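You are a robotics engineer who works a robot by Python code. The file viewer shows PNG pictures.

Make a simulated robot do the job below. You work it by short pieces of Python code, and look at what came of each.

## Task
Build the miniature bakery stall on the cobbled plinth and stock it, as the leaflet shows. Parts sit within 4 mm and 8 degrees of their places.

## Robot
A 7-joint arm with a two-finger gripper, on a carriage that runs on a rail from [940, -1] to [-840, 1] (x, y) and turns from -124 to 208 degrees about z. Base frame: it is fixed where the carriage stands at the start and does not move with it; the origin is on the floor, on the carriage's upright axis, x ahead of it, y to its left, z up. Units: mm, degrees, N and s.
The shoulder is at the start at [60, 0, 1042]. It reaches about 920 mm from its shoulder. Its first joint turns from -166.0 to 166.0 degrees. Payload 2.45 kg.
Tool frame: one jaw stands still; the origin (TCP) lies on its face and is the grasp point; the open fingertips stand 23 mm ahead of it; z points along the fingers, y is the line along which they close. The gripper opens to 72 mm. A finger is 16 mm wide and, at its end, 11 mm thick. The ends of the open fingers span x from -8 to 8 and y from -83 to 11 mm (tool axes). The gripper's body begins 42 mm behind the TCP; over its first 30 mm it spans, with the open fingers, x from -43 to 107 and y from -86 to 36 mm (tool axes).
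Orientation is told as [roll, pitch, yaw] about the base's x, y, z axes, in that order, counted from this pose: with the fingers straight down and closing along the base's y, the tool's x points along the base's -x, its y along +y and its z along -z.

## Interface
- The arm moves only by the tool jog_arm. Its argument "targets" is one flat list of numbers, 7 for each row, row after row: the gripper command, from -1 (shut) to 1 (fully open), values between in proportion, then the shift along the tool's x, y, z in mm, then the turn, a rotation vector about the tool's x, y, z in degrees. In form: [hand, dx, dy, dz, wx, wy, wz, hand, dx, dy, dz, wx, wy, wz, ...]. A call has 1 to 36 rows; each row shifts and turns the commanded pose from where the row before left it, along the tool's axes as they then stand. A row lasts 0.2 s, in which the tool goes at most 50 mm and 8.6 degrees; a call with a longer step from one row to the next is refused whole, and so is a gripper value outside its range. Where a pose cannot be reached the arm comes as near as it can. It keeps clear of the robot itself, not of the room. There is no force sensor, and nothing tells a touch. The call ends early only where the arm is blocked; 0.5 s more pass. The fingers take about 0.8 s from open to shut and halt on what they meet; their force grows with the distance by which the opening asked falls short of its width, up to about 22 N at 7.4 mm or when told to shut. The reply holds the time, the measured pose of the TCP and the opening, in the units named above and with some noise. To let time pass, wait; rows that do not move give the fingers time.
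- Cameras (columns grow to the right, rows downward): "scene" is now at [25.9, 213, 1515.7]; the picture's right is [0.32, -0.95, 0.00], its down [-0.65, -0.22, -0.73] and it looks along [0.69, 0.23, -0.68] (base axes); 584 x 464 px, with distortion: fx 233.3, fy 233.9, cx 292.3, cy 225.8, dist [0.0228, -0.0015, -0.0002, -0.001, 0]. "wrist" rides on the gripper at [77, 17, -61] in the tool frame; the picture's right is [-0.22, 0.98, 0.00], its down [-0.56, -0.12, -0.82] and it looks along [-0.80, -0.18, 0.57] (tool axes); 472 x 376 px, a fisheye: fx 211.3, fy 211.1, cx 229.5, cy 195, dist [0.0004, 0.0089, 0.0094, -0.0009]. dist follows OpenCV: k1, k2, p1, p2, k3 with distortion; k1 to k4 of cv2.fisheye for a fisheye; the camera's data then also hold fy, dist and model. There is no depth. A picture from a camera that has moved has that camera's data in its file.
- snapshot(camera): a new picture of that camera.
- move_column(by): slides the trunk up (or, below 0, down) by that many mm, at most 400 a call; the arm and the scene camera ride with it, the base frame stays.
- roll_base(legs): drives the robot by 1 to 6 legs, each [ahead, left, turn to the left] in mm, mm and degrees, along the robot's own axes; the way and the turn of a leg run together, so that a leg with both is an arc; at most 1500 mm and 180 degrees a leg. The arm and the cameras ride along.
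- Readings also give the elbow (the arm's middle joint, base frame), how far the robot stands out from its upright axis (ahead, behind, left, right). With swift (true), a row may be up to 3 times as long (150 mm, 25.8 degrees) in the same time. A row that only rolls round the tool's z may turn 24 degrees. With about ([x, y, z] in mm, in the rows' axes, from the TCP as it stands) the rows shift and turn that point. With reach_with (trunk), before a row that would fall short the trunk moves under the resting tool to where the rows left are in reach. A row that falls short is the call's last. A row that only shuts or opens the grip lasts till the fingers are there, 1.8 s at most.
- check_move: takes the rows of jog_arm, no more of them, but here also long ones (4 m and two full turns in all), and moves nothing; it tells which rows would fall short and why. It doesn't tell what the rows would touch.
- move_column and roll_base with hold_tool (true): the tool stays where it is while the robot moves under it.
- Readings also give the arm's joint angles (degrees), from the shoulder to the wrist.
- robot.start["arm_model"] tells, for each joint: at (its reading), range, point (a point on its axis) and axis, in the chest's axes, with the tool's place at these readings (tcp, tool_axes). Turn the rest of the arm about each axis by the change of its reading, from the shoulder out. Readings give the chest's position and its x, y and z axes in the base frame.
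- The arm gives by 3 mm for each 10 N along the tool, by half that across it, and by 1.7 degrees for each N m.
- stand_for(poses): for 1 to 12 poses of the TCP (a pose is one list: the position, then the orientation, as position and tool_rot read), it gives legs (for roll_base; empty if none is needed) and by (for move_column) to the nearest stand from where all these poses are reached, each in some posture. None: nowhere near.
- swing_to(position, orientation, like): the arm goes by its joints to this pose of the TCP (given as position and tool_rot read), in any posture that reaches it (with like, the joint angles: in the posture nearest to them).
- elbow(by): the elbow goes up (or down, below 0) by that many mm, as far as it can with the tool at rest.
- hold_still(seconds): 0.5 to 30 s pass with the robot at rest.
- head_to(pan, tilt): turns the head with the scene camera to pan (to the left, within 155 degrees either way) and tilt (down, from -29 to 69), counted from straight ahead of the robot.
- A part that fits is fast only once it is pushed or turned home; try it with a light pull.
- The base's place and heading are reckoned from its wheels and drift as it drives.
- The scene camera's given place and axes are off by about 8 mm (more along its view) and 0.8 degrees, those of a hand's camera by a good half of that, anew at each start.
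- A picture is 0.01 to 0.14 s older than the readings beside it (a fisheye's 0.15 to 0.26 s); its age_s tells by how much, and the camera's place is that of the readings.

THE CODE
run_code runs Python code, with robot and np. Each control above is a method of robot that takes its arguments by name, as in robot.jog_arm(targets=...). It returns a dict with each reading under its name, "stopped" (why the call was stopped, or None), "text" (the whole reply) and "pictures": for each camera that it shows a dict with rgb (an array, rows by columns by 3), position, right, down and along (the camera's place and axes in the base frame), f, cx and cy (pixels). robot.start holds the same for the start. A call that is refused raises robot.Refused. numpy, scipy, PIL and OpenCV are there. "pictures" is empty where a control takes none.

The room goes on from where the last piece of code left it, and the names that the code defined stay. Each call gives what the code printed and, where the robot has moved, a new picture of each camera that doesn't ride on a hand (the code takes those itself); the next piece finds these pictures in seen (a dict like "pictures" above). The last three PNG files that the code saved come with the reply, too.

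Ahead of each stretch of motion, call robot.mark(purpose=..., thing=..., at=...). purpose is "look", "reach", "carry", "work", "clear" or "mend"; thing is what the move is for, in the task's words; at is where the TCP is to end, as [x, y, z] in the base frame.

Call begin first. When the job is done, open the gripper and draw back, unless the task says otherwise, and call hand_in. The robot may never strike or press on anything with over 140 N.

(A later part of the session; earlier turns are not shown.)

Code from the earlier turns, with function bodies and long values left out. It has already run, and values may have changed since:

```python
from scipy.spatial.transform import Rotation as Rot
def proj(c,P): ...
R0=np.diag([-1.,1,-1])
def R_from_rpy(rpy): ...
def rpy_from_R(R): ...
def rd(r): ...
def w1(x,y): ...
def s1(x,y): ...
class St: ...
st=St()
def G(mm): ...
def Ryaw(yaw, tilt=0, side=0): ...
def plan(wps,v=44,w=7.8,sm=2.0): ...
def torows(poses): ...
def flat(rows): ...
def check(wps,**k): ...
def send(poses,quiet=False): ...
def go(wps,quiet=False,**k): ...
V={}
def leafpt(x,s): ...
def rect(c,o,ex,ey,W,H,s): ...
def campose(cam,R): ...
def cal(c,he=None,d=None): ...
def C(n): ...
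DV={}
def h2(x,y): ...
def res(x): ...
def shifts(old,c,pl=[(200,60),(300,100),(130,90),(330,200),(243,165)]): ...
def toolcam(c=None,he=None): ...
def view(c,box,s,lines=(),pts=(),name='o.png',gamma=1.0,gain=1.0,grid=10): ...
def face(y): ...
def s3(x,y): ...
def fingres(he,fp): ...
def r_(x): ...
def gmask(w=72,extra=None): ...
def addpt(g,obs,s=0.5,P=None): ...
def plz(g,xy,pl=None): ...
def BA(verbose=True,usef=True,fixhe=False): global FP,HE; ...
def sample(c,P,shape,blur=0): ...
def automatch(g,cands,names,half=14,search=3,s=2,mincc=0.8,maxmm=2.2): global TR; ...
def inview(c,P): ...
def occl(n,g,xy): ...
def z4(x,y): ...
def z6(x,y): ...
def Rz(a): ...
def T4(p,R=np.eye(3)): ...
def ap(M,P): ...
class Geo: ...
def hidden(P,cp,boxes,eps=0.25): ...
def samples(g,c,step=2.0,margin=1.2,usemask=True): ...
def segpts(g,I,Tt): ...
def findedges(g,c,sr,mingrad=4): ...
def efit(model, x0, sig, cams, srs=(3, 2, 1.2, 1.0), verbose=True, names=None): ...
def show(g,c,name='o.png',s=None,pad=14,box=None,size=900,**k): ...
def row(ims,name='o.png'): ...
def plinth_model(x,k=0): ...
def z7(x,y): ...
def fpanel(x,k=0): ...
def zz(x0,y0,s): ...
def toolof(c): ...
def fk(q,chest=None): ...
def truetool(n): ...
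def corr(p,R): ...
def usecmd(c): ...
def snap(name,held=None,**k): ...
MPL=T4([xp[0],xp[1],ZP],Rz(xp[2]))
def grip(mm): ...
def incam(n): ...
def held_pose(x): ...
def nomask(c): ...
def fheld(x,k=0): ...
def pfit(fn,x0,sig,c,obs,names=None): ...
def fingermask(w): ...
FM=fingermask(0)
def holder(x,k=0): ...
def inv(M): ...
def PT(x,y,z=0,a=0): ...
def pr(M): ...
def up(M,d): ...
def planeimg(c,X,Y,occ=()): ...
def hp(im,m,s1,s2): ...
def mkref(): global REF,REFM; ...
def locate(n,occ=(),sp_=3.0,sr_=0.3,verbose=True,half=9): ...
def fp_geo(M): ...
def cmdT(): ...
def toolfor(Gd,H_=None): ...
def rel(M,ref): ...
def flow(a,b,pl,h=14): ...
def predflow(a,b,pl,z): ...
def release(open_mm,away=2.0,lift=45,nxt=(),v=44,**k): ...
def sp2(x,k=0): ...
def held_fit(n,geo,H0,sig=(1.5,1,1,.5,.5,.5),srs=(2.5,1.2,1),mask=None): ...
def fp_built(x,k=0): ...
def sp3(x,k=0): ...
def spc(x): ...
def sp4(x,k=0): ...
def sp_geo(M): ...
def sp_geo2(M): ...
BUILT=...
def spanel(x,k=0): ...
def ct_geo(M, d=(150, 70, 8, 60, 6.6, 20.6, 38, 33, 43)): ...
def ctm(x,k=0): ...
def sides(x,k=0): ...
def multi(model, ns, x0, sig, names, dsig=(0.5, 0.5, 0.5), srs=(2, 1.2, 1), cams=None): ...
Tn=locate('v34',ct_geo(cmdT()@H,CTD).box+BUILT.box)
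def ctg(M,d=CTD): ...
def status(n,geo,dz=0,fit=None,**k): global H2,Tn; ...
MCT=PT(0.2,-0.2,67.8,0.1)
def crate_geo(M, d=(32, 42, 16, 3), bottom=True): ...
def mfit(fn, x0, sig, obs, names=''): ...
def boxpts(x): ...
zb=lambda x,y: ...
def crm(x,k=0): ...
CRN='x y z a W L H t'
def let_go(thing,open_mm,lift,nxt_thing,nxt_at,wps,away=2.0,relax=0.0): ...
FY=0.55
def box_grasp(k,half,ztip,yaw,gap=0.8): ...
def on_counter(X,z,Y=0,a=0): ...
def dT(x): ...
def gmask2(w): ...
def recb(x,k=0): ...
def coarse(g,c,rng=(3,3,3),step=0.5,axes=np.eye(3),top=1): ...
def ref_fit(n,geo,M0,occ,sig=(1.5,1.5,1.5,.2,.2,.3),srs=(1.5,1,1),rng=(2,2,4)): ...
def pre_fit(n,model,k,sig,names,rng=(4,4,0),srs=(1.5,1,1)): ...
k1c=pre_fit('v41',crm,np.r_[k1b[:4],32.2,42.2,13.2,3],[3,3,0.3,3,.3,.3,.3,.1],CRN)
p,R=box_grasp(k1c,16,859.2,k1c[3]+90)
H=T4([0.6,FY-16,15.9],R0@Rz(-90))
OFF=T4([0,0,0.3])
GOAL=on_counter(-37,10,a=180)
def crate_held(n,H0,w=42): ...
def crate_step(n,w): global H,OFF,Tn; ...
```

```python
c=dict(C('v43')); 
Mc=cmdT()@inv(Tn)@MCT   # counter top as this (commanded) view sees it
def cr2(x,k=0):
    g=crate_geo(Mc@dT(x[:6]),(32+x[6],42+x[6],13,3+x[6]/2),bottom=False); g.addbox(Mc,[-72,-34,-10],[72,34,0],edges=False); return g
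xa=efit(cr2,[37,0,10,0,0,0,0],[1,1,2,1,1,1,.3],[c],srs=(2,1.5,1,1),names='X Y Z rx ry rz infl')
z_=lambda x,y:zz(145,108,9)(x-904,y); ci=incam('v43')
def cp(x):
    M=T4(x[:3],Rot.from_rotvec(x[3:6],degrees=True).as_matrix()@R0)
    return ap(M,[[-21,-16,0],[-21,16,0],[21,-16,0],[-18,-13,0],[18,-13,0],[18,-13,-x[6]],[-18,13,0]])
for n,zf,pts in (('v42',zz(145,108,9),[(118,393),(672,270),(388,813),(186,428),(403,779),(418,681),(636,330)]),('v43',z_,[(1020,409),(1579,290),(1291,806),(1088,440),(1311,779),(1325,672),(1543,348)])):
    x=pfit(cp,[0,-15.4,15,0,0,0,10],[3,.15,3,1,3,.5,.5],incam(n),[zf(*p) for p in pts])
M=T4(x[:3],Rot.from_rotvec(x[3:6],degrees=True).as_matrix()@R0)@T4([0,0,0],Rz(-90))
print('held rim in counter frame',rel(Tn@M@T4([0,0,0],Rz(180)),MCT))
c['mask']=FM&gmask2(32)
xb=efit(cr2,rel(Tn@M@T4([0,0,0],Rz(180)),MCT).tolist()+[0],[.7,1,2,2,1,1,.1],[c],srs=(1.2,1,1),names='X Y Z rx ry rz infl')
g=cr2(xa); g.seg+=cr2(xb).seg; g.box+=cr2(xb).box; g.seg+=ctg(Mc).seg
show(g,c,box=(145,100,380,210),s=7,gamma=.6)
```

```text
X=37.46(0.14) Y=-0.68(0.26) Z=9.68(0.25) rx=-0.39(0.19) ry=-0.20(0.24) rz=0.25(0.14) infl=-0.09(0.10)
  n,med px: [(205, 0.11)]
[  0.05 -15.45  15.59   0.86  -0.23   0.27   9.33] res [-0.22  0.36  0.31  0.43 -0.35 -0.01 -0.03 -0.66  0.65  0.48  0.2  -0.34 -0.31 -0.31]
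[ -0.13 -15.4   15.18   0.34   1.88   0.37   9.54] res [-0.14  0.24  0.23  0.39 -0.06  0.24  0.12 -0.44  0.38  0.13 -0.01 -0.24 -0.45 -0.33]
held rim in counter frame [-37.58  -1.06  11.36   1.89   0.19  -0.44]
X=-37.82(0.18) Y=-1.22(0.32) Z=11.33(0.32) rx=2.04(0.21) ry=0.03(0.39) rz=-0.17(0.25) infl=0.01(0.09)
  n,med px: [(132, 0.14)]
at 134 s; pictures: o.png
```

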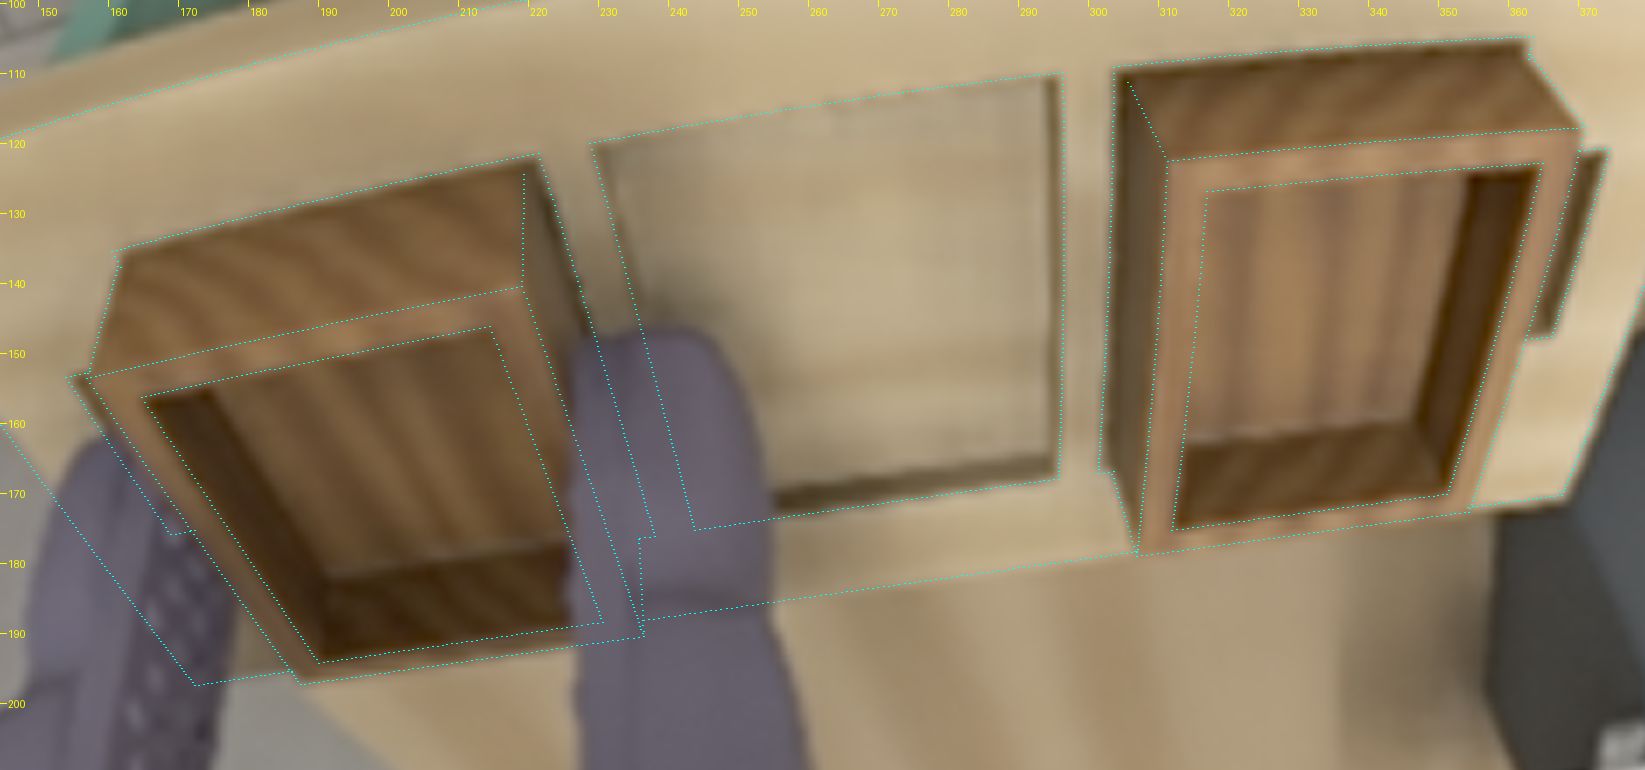

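```python
go([(st.p+MCT[:3,:3]@[1.3,0.6,0.8],None,None,2),(st.p+MCT[:3,:3]@[1.1,0.6,-0.3],None,None,2)],sm=0.5)
snap('v44',save=False)
def crate_check(n,X,w,init):
    global Tn
    Hh=H.copy(); occ=crate_geo(cmdT()@Hh).box+BUILT.box[6:]
    Tn,g=ref_fit(n,ctg,MCT,occ); print('tool-cmd',Tn[:3,3]-st.p)
    global Mc; Mc=cmdT()@inv(Tn)@MCT; c=dict(C(n)); c['mask']=FM&gmask2(w)
    x0=np.array(init,float); x0[:3]+=Mc[:3,:3].T@coarse(cr2(x0),c,(1.5,1.5,2),axes=Mc[:3,:3])
    xb=efit(cr2,x0,[.7,1,2,2,2,1,.1],[c],srs=(1.5,1,1),names='X Y Z rx ry rz infl')
    g=cr2(xb); g.seg+=ctg(Mc).seg
    show(g,c,box=(135,100,310,210),s=7,gamma=.6); return xb
xb=crate_check('v44',-37,32,[-37,-.5,10,1,0,0,0])
```

```text
t 135.0 at [1043.9  410.4  968. ] [0.0, 0.0, -13.7] err [-0.37 -0.95  4.16] [-0.01  0.21 -0.16] w 30.9 q [ 21.6  38.3 -36.5 103.7  15.   55.9  17.1]
dx=1.08(0.05) dy=1.40(0.09) dz=-1.80(0.12) rx=-0.30(0.12) ry=0.18(0.10) rz=0.09(0.06)
  n,med px: [(391, 0.15)]
tool-cmd [ 1.19 -1.49  1.72]
X=-37.80(0.17) Y=-1.66(0.32) Z=10.70(0.32) rx=2.13(0.21) ry=0.18(0.40) rz=-0.03(0.25) infl=0.03(0.09)
  n,med px: [(132, 0.15)]
at 136 s; pictures: scene, o.png
```

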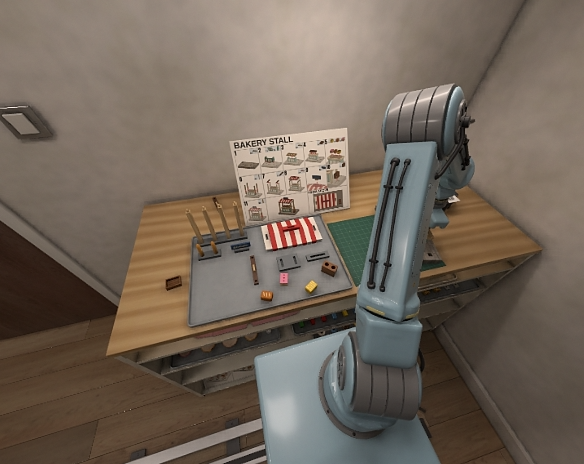

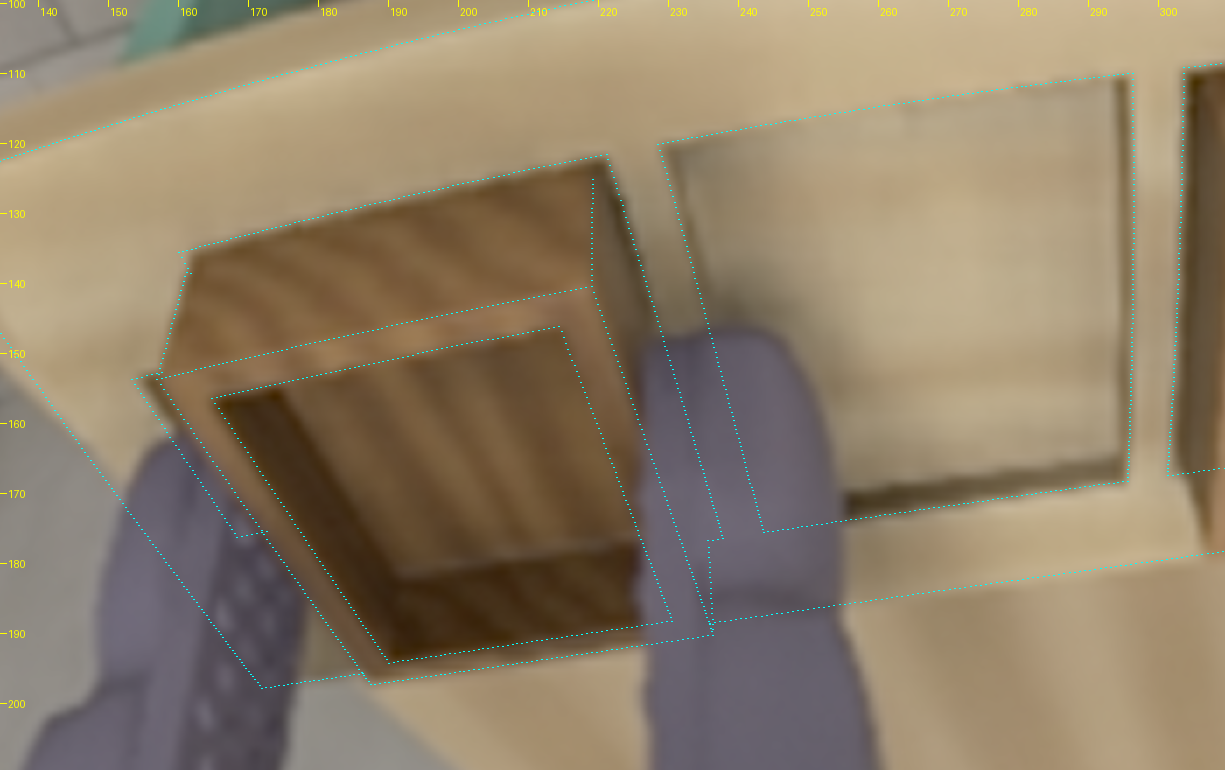

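```python
Hn=inv(cmdT())@Mc@dT(xb); print(Hn[:3,3],Rot.from_matrix(Hn[:3,:3]@inv(R0@Rz(90))).as_rotvec(degrees=True))
Hn[:3,3]=[-0.1,-15.45,15.3]; H=Hn
GOAL=on_counter(-37,9.7,-0.2)
OFF=T4(st.R.T@-np.array([0.45,0.1,-0.6]))
print(rel(toolfor(GOAL),cmdT()))
robot.mark(purpose='mend',thing='second crate, wedged on the recess rim',at=toolfor(GOAL)[:3,3].tolist())
go([(st.p+[0,0,3.5],None,None,3),(*pr(toolfor(up(GOAL,3.5))),None,2),(*pr(toolfor(up(GOAL,-0.5))),None,2)],sm=0.8,w=3)
snap('v45',save=False)
xb=crate_check('v45',-37,32,[-37,-.5,10,0,0,0,0])
```

```text
[ -0.5  -15.74  15.45] [0.42 2.03 0.05]
[ 0.56 -0.9  -1.2  -0.36 -1.82  0.06]
t 136.9 at [1043.5  409.   968.4] [0.3, -1.6, -13.6] err [-0.02 -1.61  3.86] [-0.01  0.44 -0.  ] w 30.9 q [ 20.5  38.1 -37.3 104.5  15.2  54.   18.1]
dx=0.26(0.04) dy=0.87(0.09) dz=-1.69(0.10) rx=-0.37(0.11) ry=0.06(0.09) rz=-0.12(0.06)
  n,med px: [(416, 0.14)]
tool-cmd [ 0.99 -0.54  1.67]
X=-37.77(0.17) Y=-1.23(0.33) Z=11.37(0.31) rx=0.83(0.22) ry=-0.19(0.38) rz=0.10(0.23) infl=0.02(0.09)
  n,med px: [(126, 0.16)]
at 137 s; pictures: scene, o.png
```

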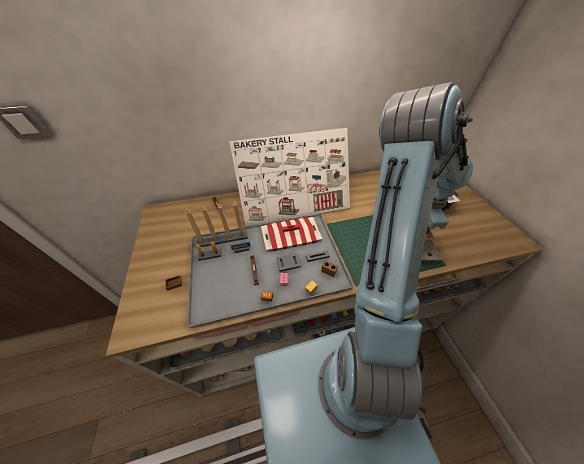

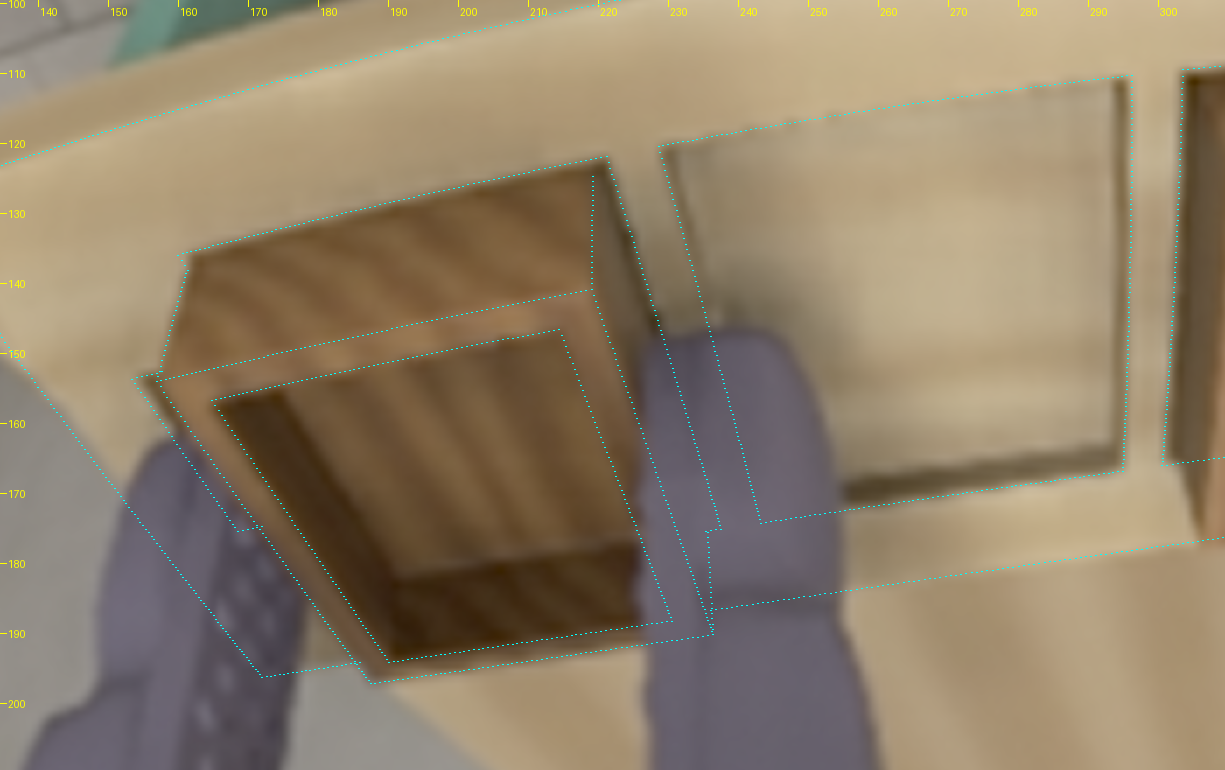

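```python
sh=MCT[:3,:3]@[0.7,1.0,0]; p=st.p.copy()
go([(p+[0,0,3.3]+sh*0.5,None,None,3),(p+[0,0,3.3]+sh,None,None,2),(p+sh+[0,0,0.2],None,None,1.5)],sm=0.8)
snap('v46',save=False)
xb=crate_check('v46',-37,32,[-37,-.5,10,0.5,0,0,0])
```

```text
t 138.6 at [1043.6  411.2  967.6] [0.3, -1.6, -13.6] err [ 0.89 -0.32  2.86] [-0.01  0.44 -0.  ] w 30.9 q [ 20.5  38.1 -37.2 104.4  15.2  54.   18.2]
dx=0.87(0.04) dy=1.87(0.10) dz=-1.28(0.11) rx=-0.27(0.12) ry=0.08(0.10) rz=-0.27(0.07)
  n,med px: [(409, 0.16)]
tool-cmd [ 1.82 -1.37  1.25]
X=-37.62(0.17) Y=-1.19(0.33) Z=11.29(0.31) rx=0.95(0.22) ry=-0.17(0.39) rz=0.24(0.24) infl=0.00(0.09)
  n,med px: [(130, 0.17)]
at 139 s; pictures: scene, o.png
```

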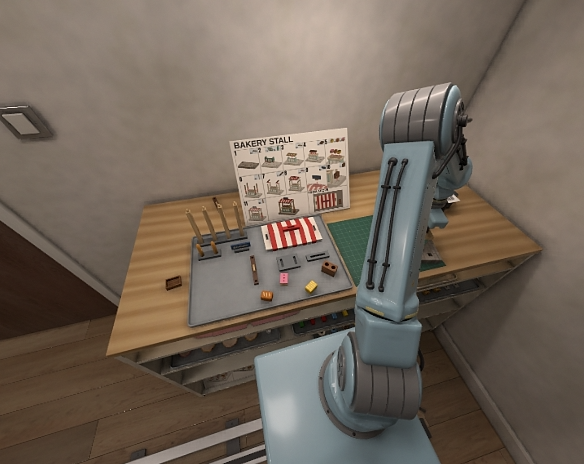

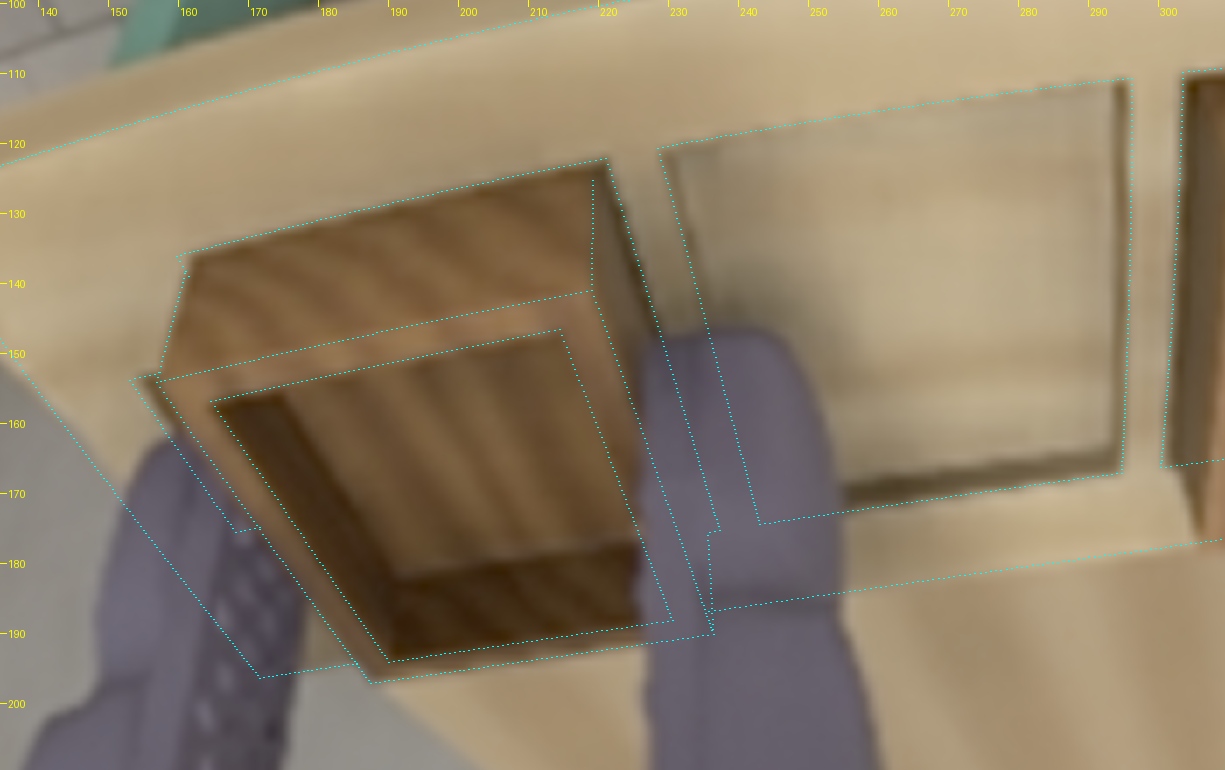

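```python
for n in ('v42','v43','v44','v45','v46'):
    DV.pop(n,None); Tc,g=ref_fit(n,ctg,MCT,crate_geo(T4(*V[n]['cmd'])@H).box+BUILT.box[6:])
    Tp=locate(n,BUILT.box+[(T4(*V[n]['cmd']),np.array([-25,-45,0.]),np.array([25,15,30.]))],sr_=0.2); DV.pop(n,None)
    print('   by counter',Tc[:3,3]-V[n]['cmd'][0],' counter in plinth frame',rel(Tp@inv(Tc)@MCT,MPL) if Tp is not None else None)
row([view(C(n),(195,110,255,160),8,name=None,gamma=0.6) for n in ('v42','v43','v46')])
```

```text
dx=-0.48(0.04) dy=0.12(0.05) dz=0.64(0.07) rx=-0.21(0.07) ry=-0.06(0.07) rz=0.11(0.05)
  n,med px: [(452, 0.12)]
v42 located with 111 med px 0.04 tool-cmd [-0.04  0.39 -0.44] [0.21 0.07 0.03] sd [0.47 0.27 0.15]
   by counter [ 0.3   0.45 -0.62]  counter in plinth frame [ 0.19  0.12 68.07 -0.09 -0.25  0.25]
dx=0.11(0.04) dy=0.65(0.08) dz=-1.82(0.10) rx=-0.21(0.11) ry=0.08(0.09) rz=0.18(0.06)
  n,med px: [(423, 0.15)]
v43 located with 109 med px 0.03 tool-cmd [-0.4   0.01  2.34] [ 0.2   0.06 -0.12] sd [0.44 0.26 0.15]
   by counter [ 0.62 -0.3   1.79]  counter in plinth frame [ 0.31  0.84 68.39 -0.11 -0.1   0.16]
dx=1.08(0.05) dy=1.40(0.09) dz=-1.80(0.12) rx=-0.30(0.12) ry=0.18(0.10) rz=0.09(0.06)
  n,med px: [(391, 0.15)]
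v44 located with 113 med px 0.03 tool-cmd [-0.38  0.15  2.61] [ 0.19  0.09 -0.11] sd [0.45 0.25 0.15]
   by counter [ 1.19 -1.49  1.72]  counter in plinth frame [ 1.41  1.63 68.68 -0.17  0.01  0.08]
dx=0.26(0.04) dy=0.87(0.09) dz=-1.69(0.10) rx=-0.37(0.11) ry=0.06(0.09) rz=-0.12(0.06)
  n,med px: [(416, 0.14)]
v45 located with 110 med px 0.03 tool-cmd [-0.42  0.26  2.48] [ 0.09  0.21 -0.03] sd [0.52 0.25 0.18]
   by counter [ 0.99 -0.54  1.67]  counter in plinth frame [ 0.63  1.23 68.61 -0.15  0.02 -0.05]
dx=0.87(0.04) dy=1.87(0.10) dz=-1.28(0.11) rx=-0.27(0.12) ry=0.08(0.10) rz=-0.27(0.07)
  n,med px: [(409, 0.16)]
v46 located with 109 med px 0.03 tool-cmd [0.27 0.57 2.2 ] [ 0.1   0.18 -0.01] sd [0.51 0.25 0.18]
   by counter [ 1.82 -1.37  1.25]  counter in plinth frame [ 1.7   1.63 68.74 -0.07  0.03 -0.18]
at 139 s; pictures: o.png
```

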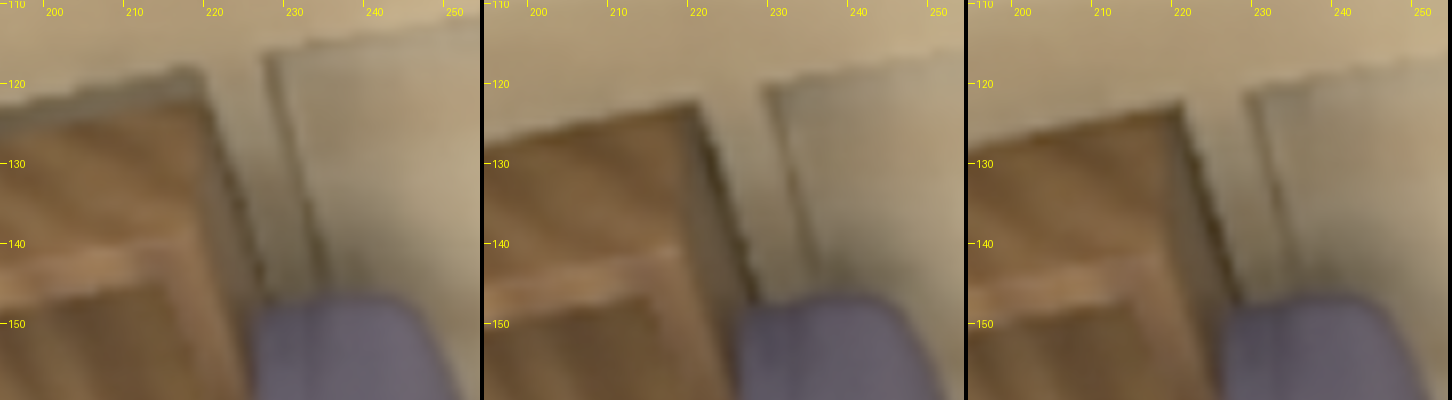

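```python
go([(st.p+[0,0,6.0],None,None,3)],sm=0.8)
snap('v47',save=False)
xb=crate_check('v47',-37,32,[-36.5,0,14.5,0.5,0,0,0])
Tp=locate('v47',BUILT.box+[(cmdT(),np.array([-25,-45,0.]),np.array([25,15,30.]))],sr_=0.2); DV.pop('v47',None); print('counter in plinth frame',rel(Tp@inv(Tn)@MCT,MPL))
view(C('v47'),(145,108,245,208),9,name='a.png',gamma=0.6)
```

```text
t 140.2 at [1044.1  410.   970. ] [0.6, -1.7, -13.8] err [ 1.39 -1.52 -0.74] [ 0.26  0.28 -0.19] w 30.9 q [ 20.3  37.6 -37.4 104.6  15.   54.   18.3]
dx=0.23(0.04) dy=1.10(0.06) dz=0.35(0.09) rx=-0.26(0.08) ry=-0.03(0.07) rz=0.03(0.05)
  n,med px: [(423, 0.13)]
tool-cmd [ 1.15 -0.5  -0.34]
X=-36.93(0.17) Y=-0.25(0.33) Z=15.75(0.31) rx=1.17(0.22) ry=0.09(0.38) rz=0.21(0.23) infl=0.01(0.09)
  n,med px: [(131, 0.17)]
v47 located with 112 med px 0.03 tool-cmd [ 0.3  -0.11 -0.2 ] [ 0.31  0.05 -0.  ] sd [0.44 0.25 0.16]
counter in plinth frame [ 0.55  0.65 68.06 -0.14 -0.32  0.12]
at 141 s; pictures: scene, o.png, a.png
```

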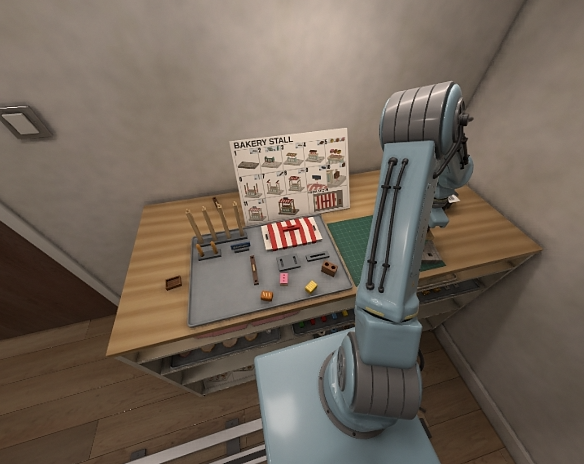

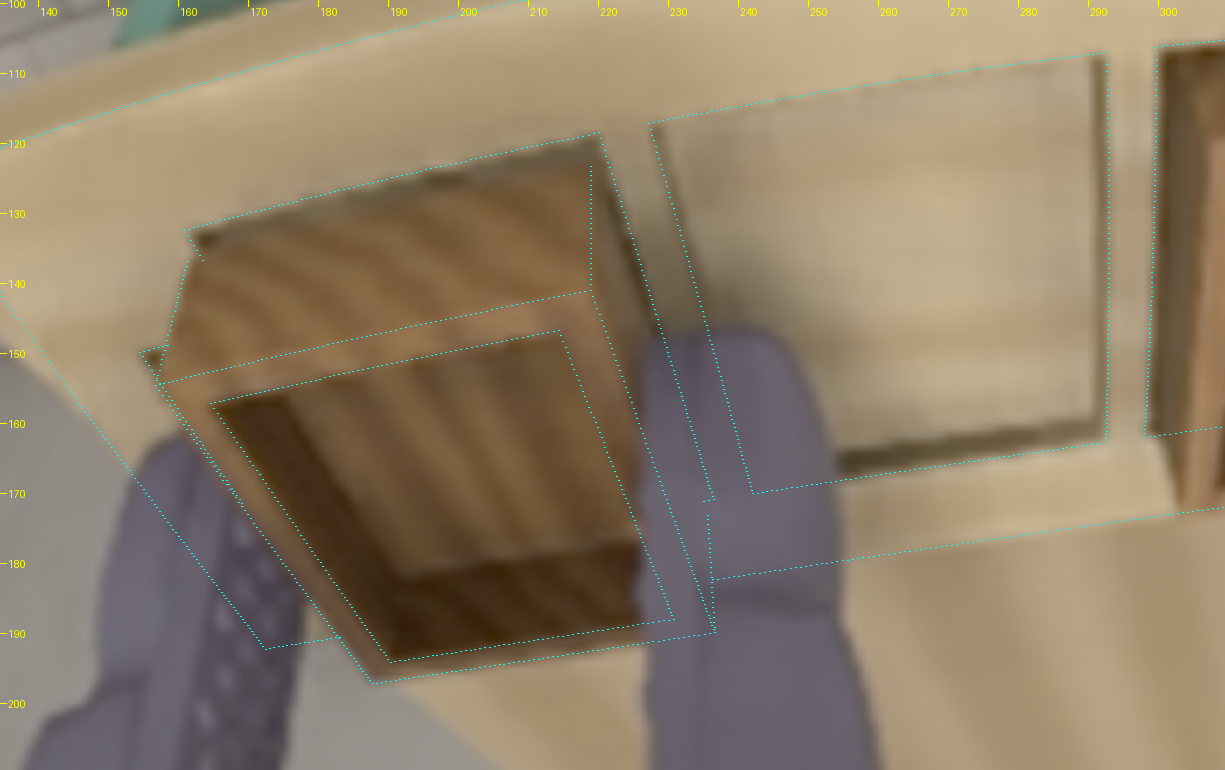

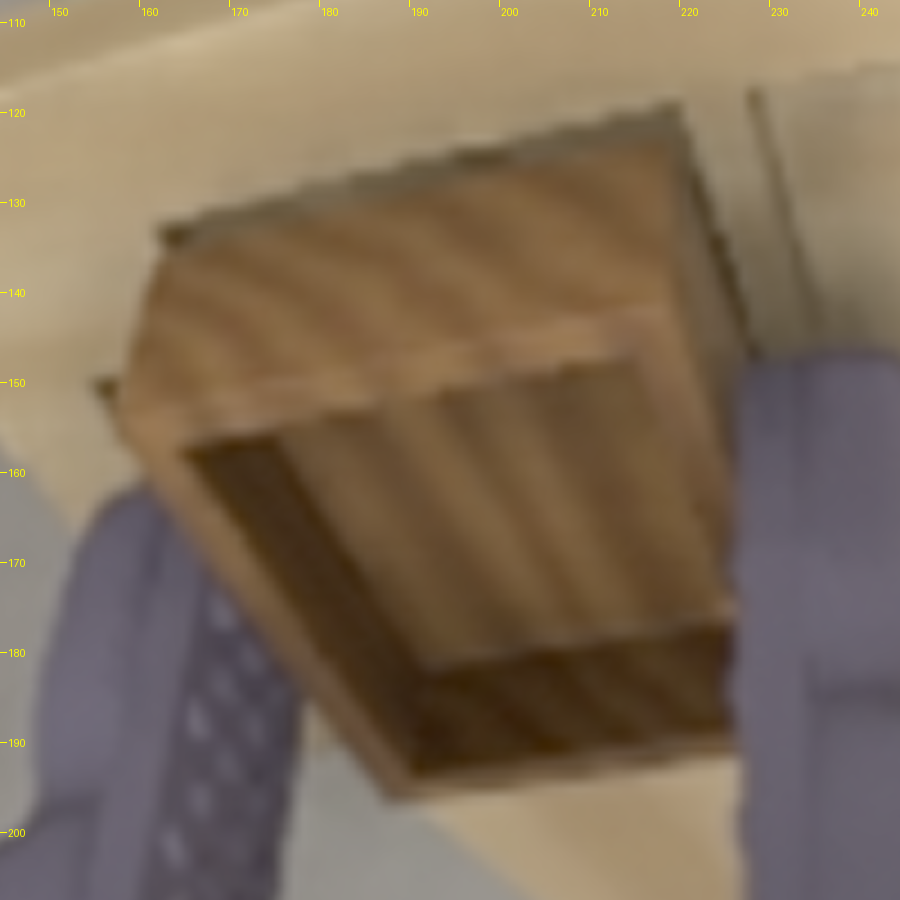

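```python
Hn=inv(cmdT())@Mc@dT(xb); B=Mc@dT(xb)@T4([0,0,-13])
Bn=T4(B[:3,3]+MCT[:3,:3]@[-0.1,-0.7,-3.4],Mc[:3,:3])
go([(*pr(Bn@T4([0,0,13])@inv(Hn)),None,2)],sm=0.8,w=3)
snap('v48',save=False)
xb=crate_check('v48',-37,32,[-36.8,-.5,12.3,0,0,0,0])
view(C('v48'),(145,108,245,208),9,name='a.png',gamma=0.6)
```

```text
t 141.5 at [1043.5  410.8  967.7] [0.5, -2.9, -13.7] err [ 0.65 -0.55  0.36] [0.07 0.29 0.12] w 30.9 q [ 19.5  37.9 -37.9 105.   15.2  52.5  19.1]
dx=0.17(0.04) dy=0.64(0.09) dz=0.25(0.11) rx=-0.48(0.09) ry=-0.11(0.09) rz=-0.29(0.06)
  n,med px: [(419, 0.14)]
tool-cmd [ 0.93 -0.35 -0.21]
X=-36.93(0.17) Y=-0.32(0.32) Z=12.65(0.30) rx=0.37(0.21) ry=-0.25(0.37) rz=0.17(0.22) infl=-0.01(0.09)
  n,med px: [(128, 0.15)]
at 142 s; pictures: scene, o.png, a.png
```

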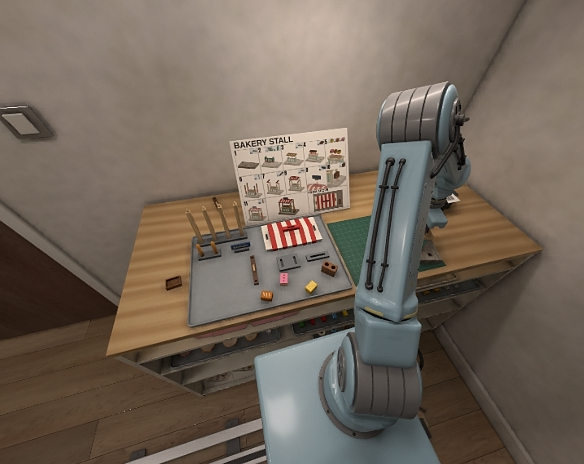

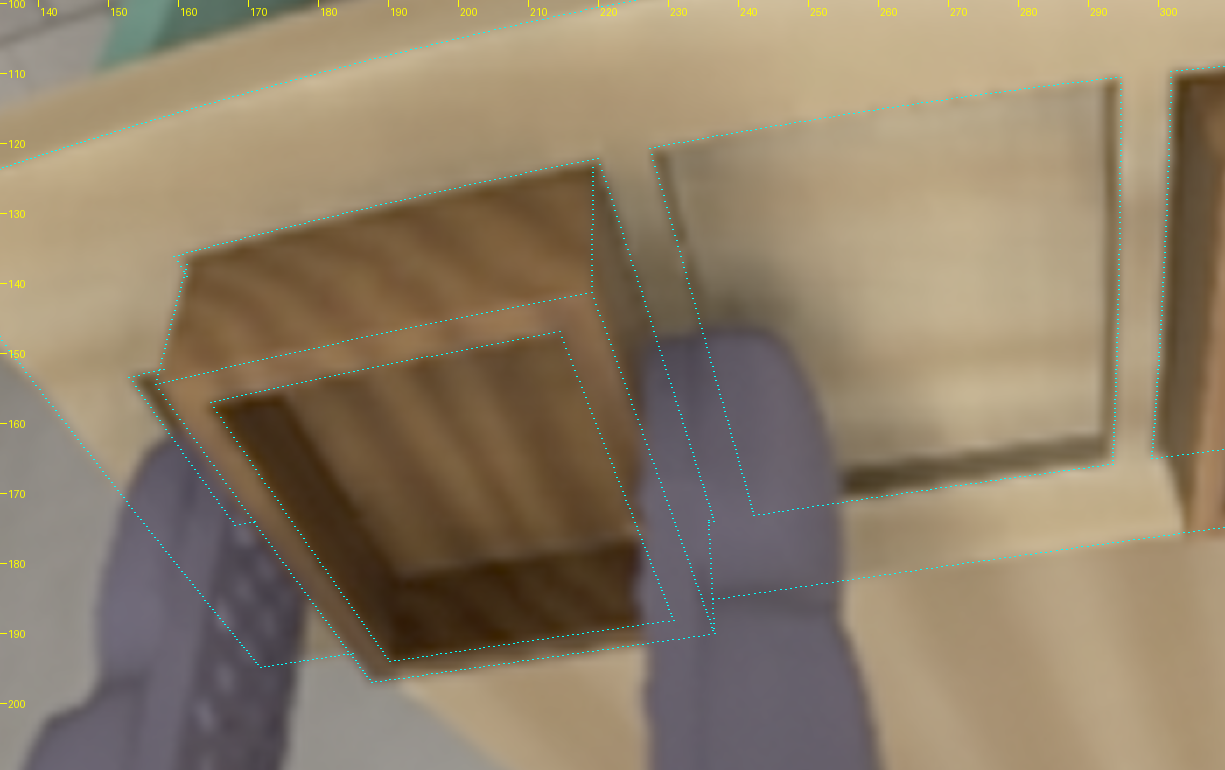

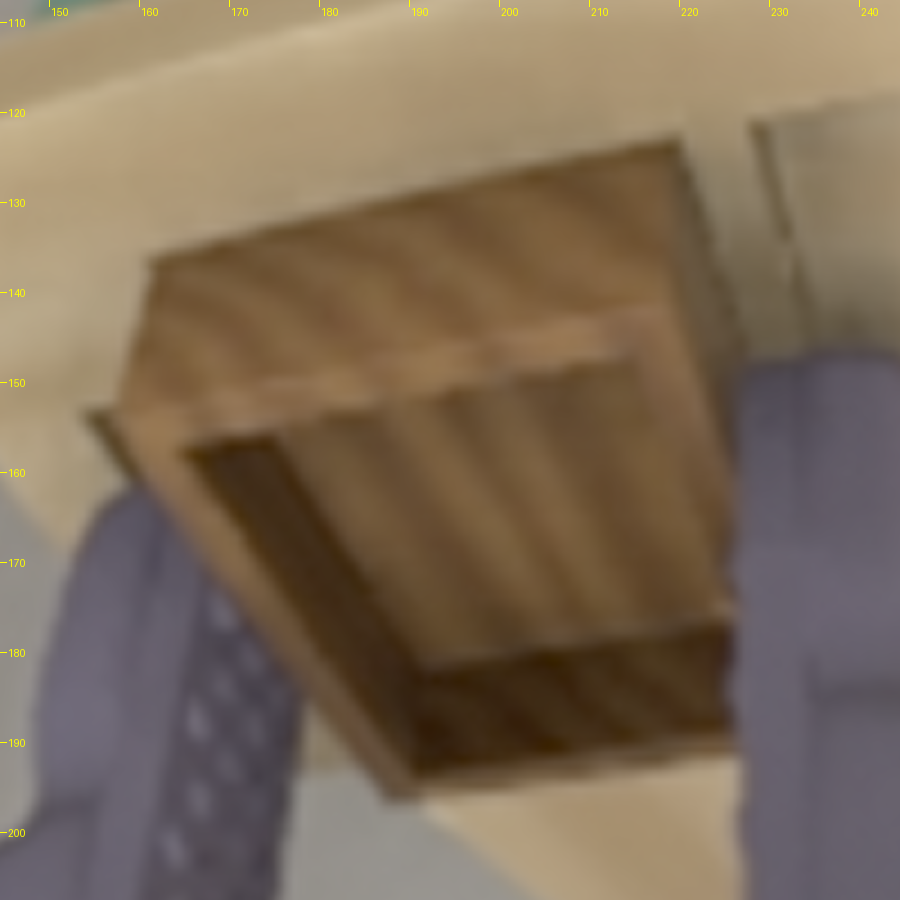

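```python
go([(st.p+MCT[:3,:3]@[0,-0.15,-3.5],None,None,2)],sm=0.8)
snap('v49',save=False)
xb=crate_check('v49',-37,32,[-37,-.3,10.3,0,0,0,0])
```

```text
t 142.8 at [1042.8  410.4  967.1] [0.4, -2.7, -13.7] err [-0.2  -0.91  3.26] [0.02 0.51 0.11] w 30.9 q [ 19.7  38.1 -37.8 104.9  15.3  52.6  19. ]
dx=-0.16(0.05) dy=1.87(0.12) dz=-0.87(0.13) rx=-0.06(0.12) ry=-0.11(0.09) rz=-0.32(0.06)
  n,med px: [(405, 0.14)]
tool-cmd [ 2.   -0.27  0.91]
X=-36.55(0.17) Y=-1.72(0.34) Z=10.52(0.30) rx=1.71(0.20) ry=0.05(0.37) rz=0.35(0.23) infl=0.01(0.09)
  n,med px: [(122, 0.15)]
at 143 s; pictures: scene, o.png
```

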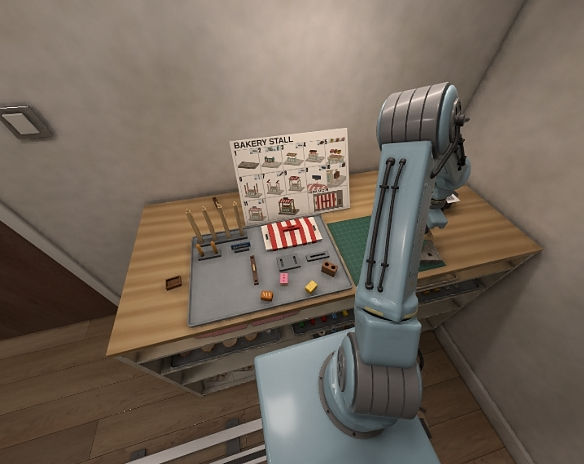

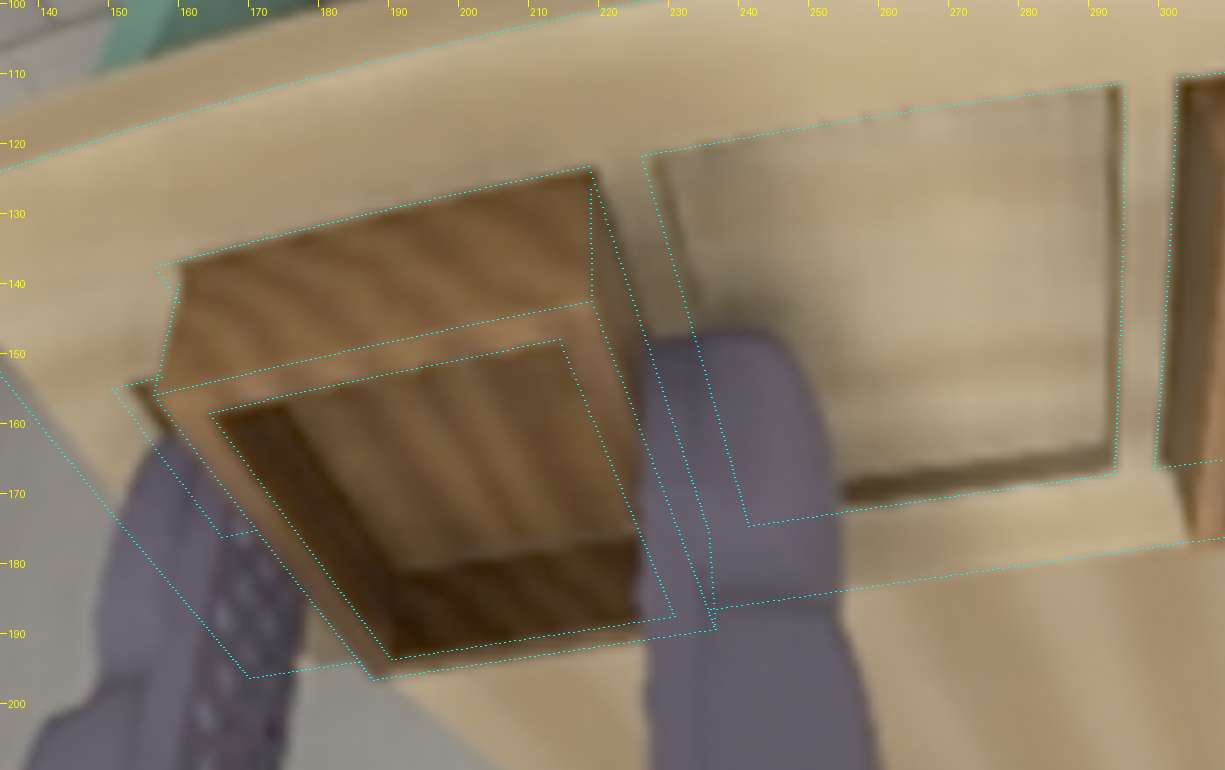

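```python
occ=crate_geo(cmdT()@Hn).box+BUILT.box[6:]
def mod(x,k):
    g=ctg(MCT@dT(x)); g.box+=occ; return g
for x0 in ([0.2,0.6,-2.3,-.4,0,-.3],[0.2,1.0,-2,-.4,0,-.3]):
    xx=efit(mod,x0,(1.5,1.5,1.5,.3,.2,.3),[C('v49')],srs=(2,1.5,1,1),names='dx dy dz rx ry rz')
Mc=MCT@dT(xx); c=dict(C('v49')); c['mask']=FM&gmask2(32)
xb=efit(cr2,[-37,-.5,11.5,2,0,0,0],[.7,1,2,2,2,1,.1],[c],srs=(2,1.5,1,1),names='X Y Z rx ry rz infl')
g=cr2(xb); g.seg+=ctg(Mc).seg
show(g,c,box=(135,100,310,210),s=7,gamma=.6)
```

```text
dx=0.21(0.04) dy=0.69(0.06) dz=-2.17(0.07) rx=-1.03(0.09) ry=-0.29(0.07) rz=-0.21(0.05)
  n,med px: [(416, 0.12)]
dx=0.21(0.04) dy=0.69(0.06) dz=-2.17(0.07) rx=-1.03(0.09) ry=-0.28(0.07) rz=-0.21(0.05)
  n,med px: [(416, 0.12)]
X=-36.88(0.17) Y=-0.63(0.33) Z=11.95(0.30) rx=2.70(0.20) ry=0.19(0.37) rz=0.24(0.23) infl=0.01(0.09)
  n,med px: [(123, 0.15)]
at 143 s; pictures: o.png
```

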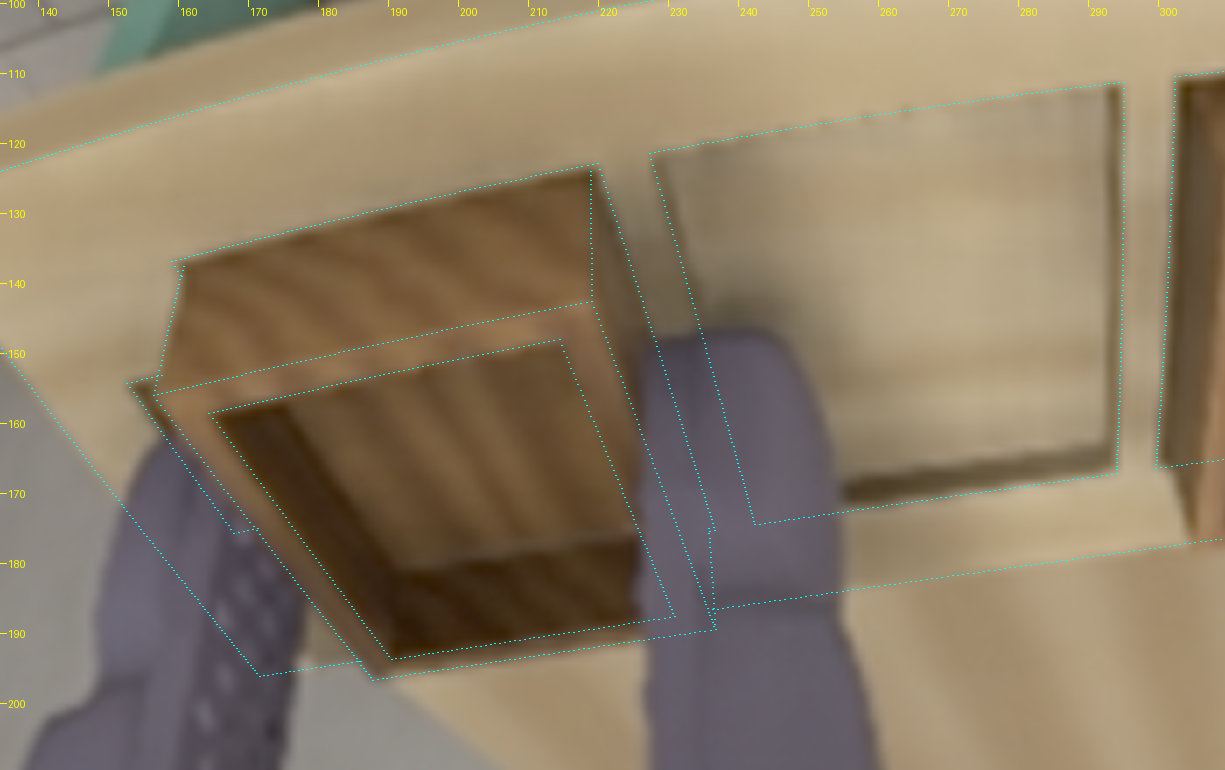

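```python
p=st.p.copy(); A=MCT[:3,:3]
go([(p+A@[0,0,1.6],None,None,2),(p+A@[0,-3.2,1.6],None,None,1.5),(p+A@[0,-2.6,-0.8],None,None,1.5),(p+A@[0,-1.2,-1.0],None,None,1.5)],sm=0.6)
snap('v50',save=False)
def ref_fit(n,geo,M0,occ,sig=(1.5,1.5,1.5,.6,.3,.3),srs=(2,1.5,1,1),rng=(2,2,4)):
    def mod(x,k):
        g=geo(M0@dT(x)); g.box+=occ; return g
    best=None
    for rx in (0,-0.7,0.7):
        d=M0[:3,:3].T@coarse(mod(np.r_[0,0,0,rx,0,0],0),C(n),rng,axes=M0[:3,:3])
        x=efit(mod,np.r_[d,rx,0,0],sig,[C(n)],srs=srs,verbose=False); I,Tt,q,nn,w_=findedges(mod(x,0),C(n),1.0)
        e=((proj(C(n),segpts(mod(x,0),I,Tt))-q)*nn).sum(1); sc=np.sum(w_*np.exp(-0.5*(e/0.3)**2))
        if best is None or sc>best[0]: best=(sc,x)
    x=best[1]; print('ref',x,'score %.0f'%best[0]); tp,tR=truetool(n)
    return M0@inv(M0@dT(x))@T4(tp,tR),mod(x,0)
H=Hn; xb=crate_check('v50',-37,32,[-37,-.5,10.3,1,0,0,0])
```

```text
t 145.0 at [1045.2  410.5  964.6] [0.5, -3.2, -13.8] err [ 1.04 -0.53  1.76] [-0.01 -0.    0.02] w 30.9 q [ 19.7  38.3 -37.8 105.1  15.6  51.8  19.1]
ref [ 0.16  0.84 -0.85  0.08 -0.31 -0.15] score 325
tool-cmd [ 0.83 -0.22  0.97]
X=-36.88(0.17) Y=-1.85(0.35) Z=9.58(0.31) rx=1.63(0.22) ry=0.14(0.36) rz=0.14(0.24) infl=0.03(0.09)
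  n,med px: [(124, 0.18)]
at 145 s; pictures: scene, o.png
```

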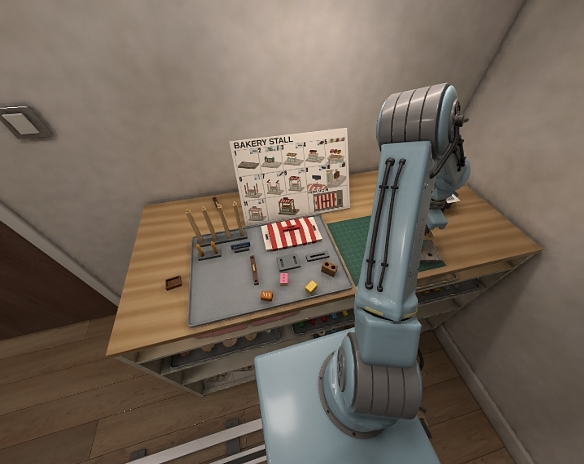

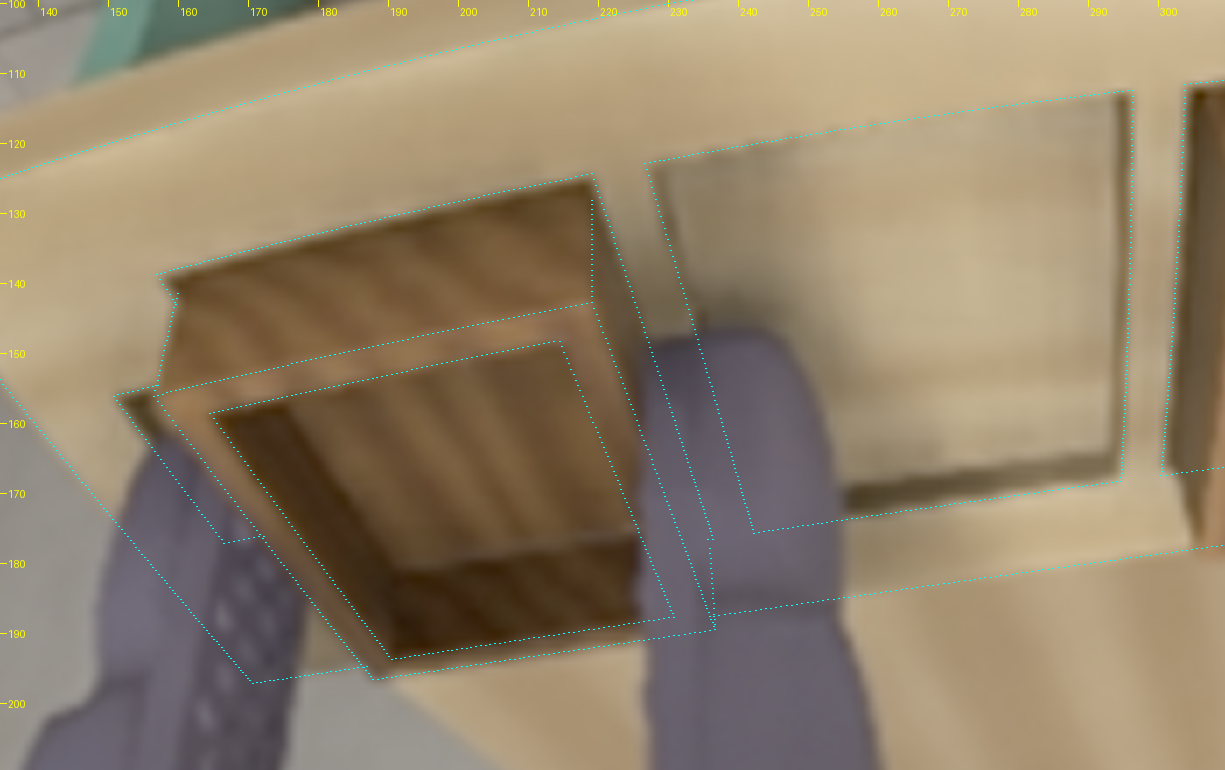

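```python
BUILT.addbox(on_counter(-37,10),[-16,-21,-13],[16,21,0])
k3=np.array([257,437,863,95.5,32.2,42.2,13.2,3.]); p,R=box_grasp(k3,21,857,95.5); print(p)
let_go('second crate',42,28,'third crate',p,[([970,410,995],Ryaw(-8),50),(p+[60,-5,100],R),(p+[0,0,45]+R[:,1]*3,R)],relax=0.8,away=1.5)
snap('v51')
k3=pre_fit('v51',crm,k3,[3,3,1,4,.1,.1,.2,.1],CRN,rng=(8,8,1),srs=(3,2,1.5,1,1))
show(crm(k3),C('v51'),gamma=.7,size=700)
```

```text
[235.85 434.96 880.  ]
t 151.4 at [234.3 435.3 926.8] [-0.2, 0.1, 95.3] err [1.44 0.62 1.8 ] [-0.08 -0.21 -0.2 ] w 50.0 q [-52.8  46.3  -6.2  85.7  -9.2  56.5  25.3]
x=256.14(0.11) y=438.95(0.24) z=861.55(0.34) a=98.08(0.17) W=32.18(0.08) L=42.20(0.09) H=13.13(0.14) t=3.02(0.05)
  n,med px: [(210, 0.11)]
at 152 s; pictures: scene, v51.png, o.png
```

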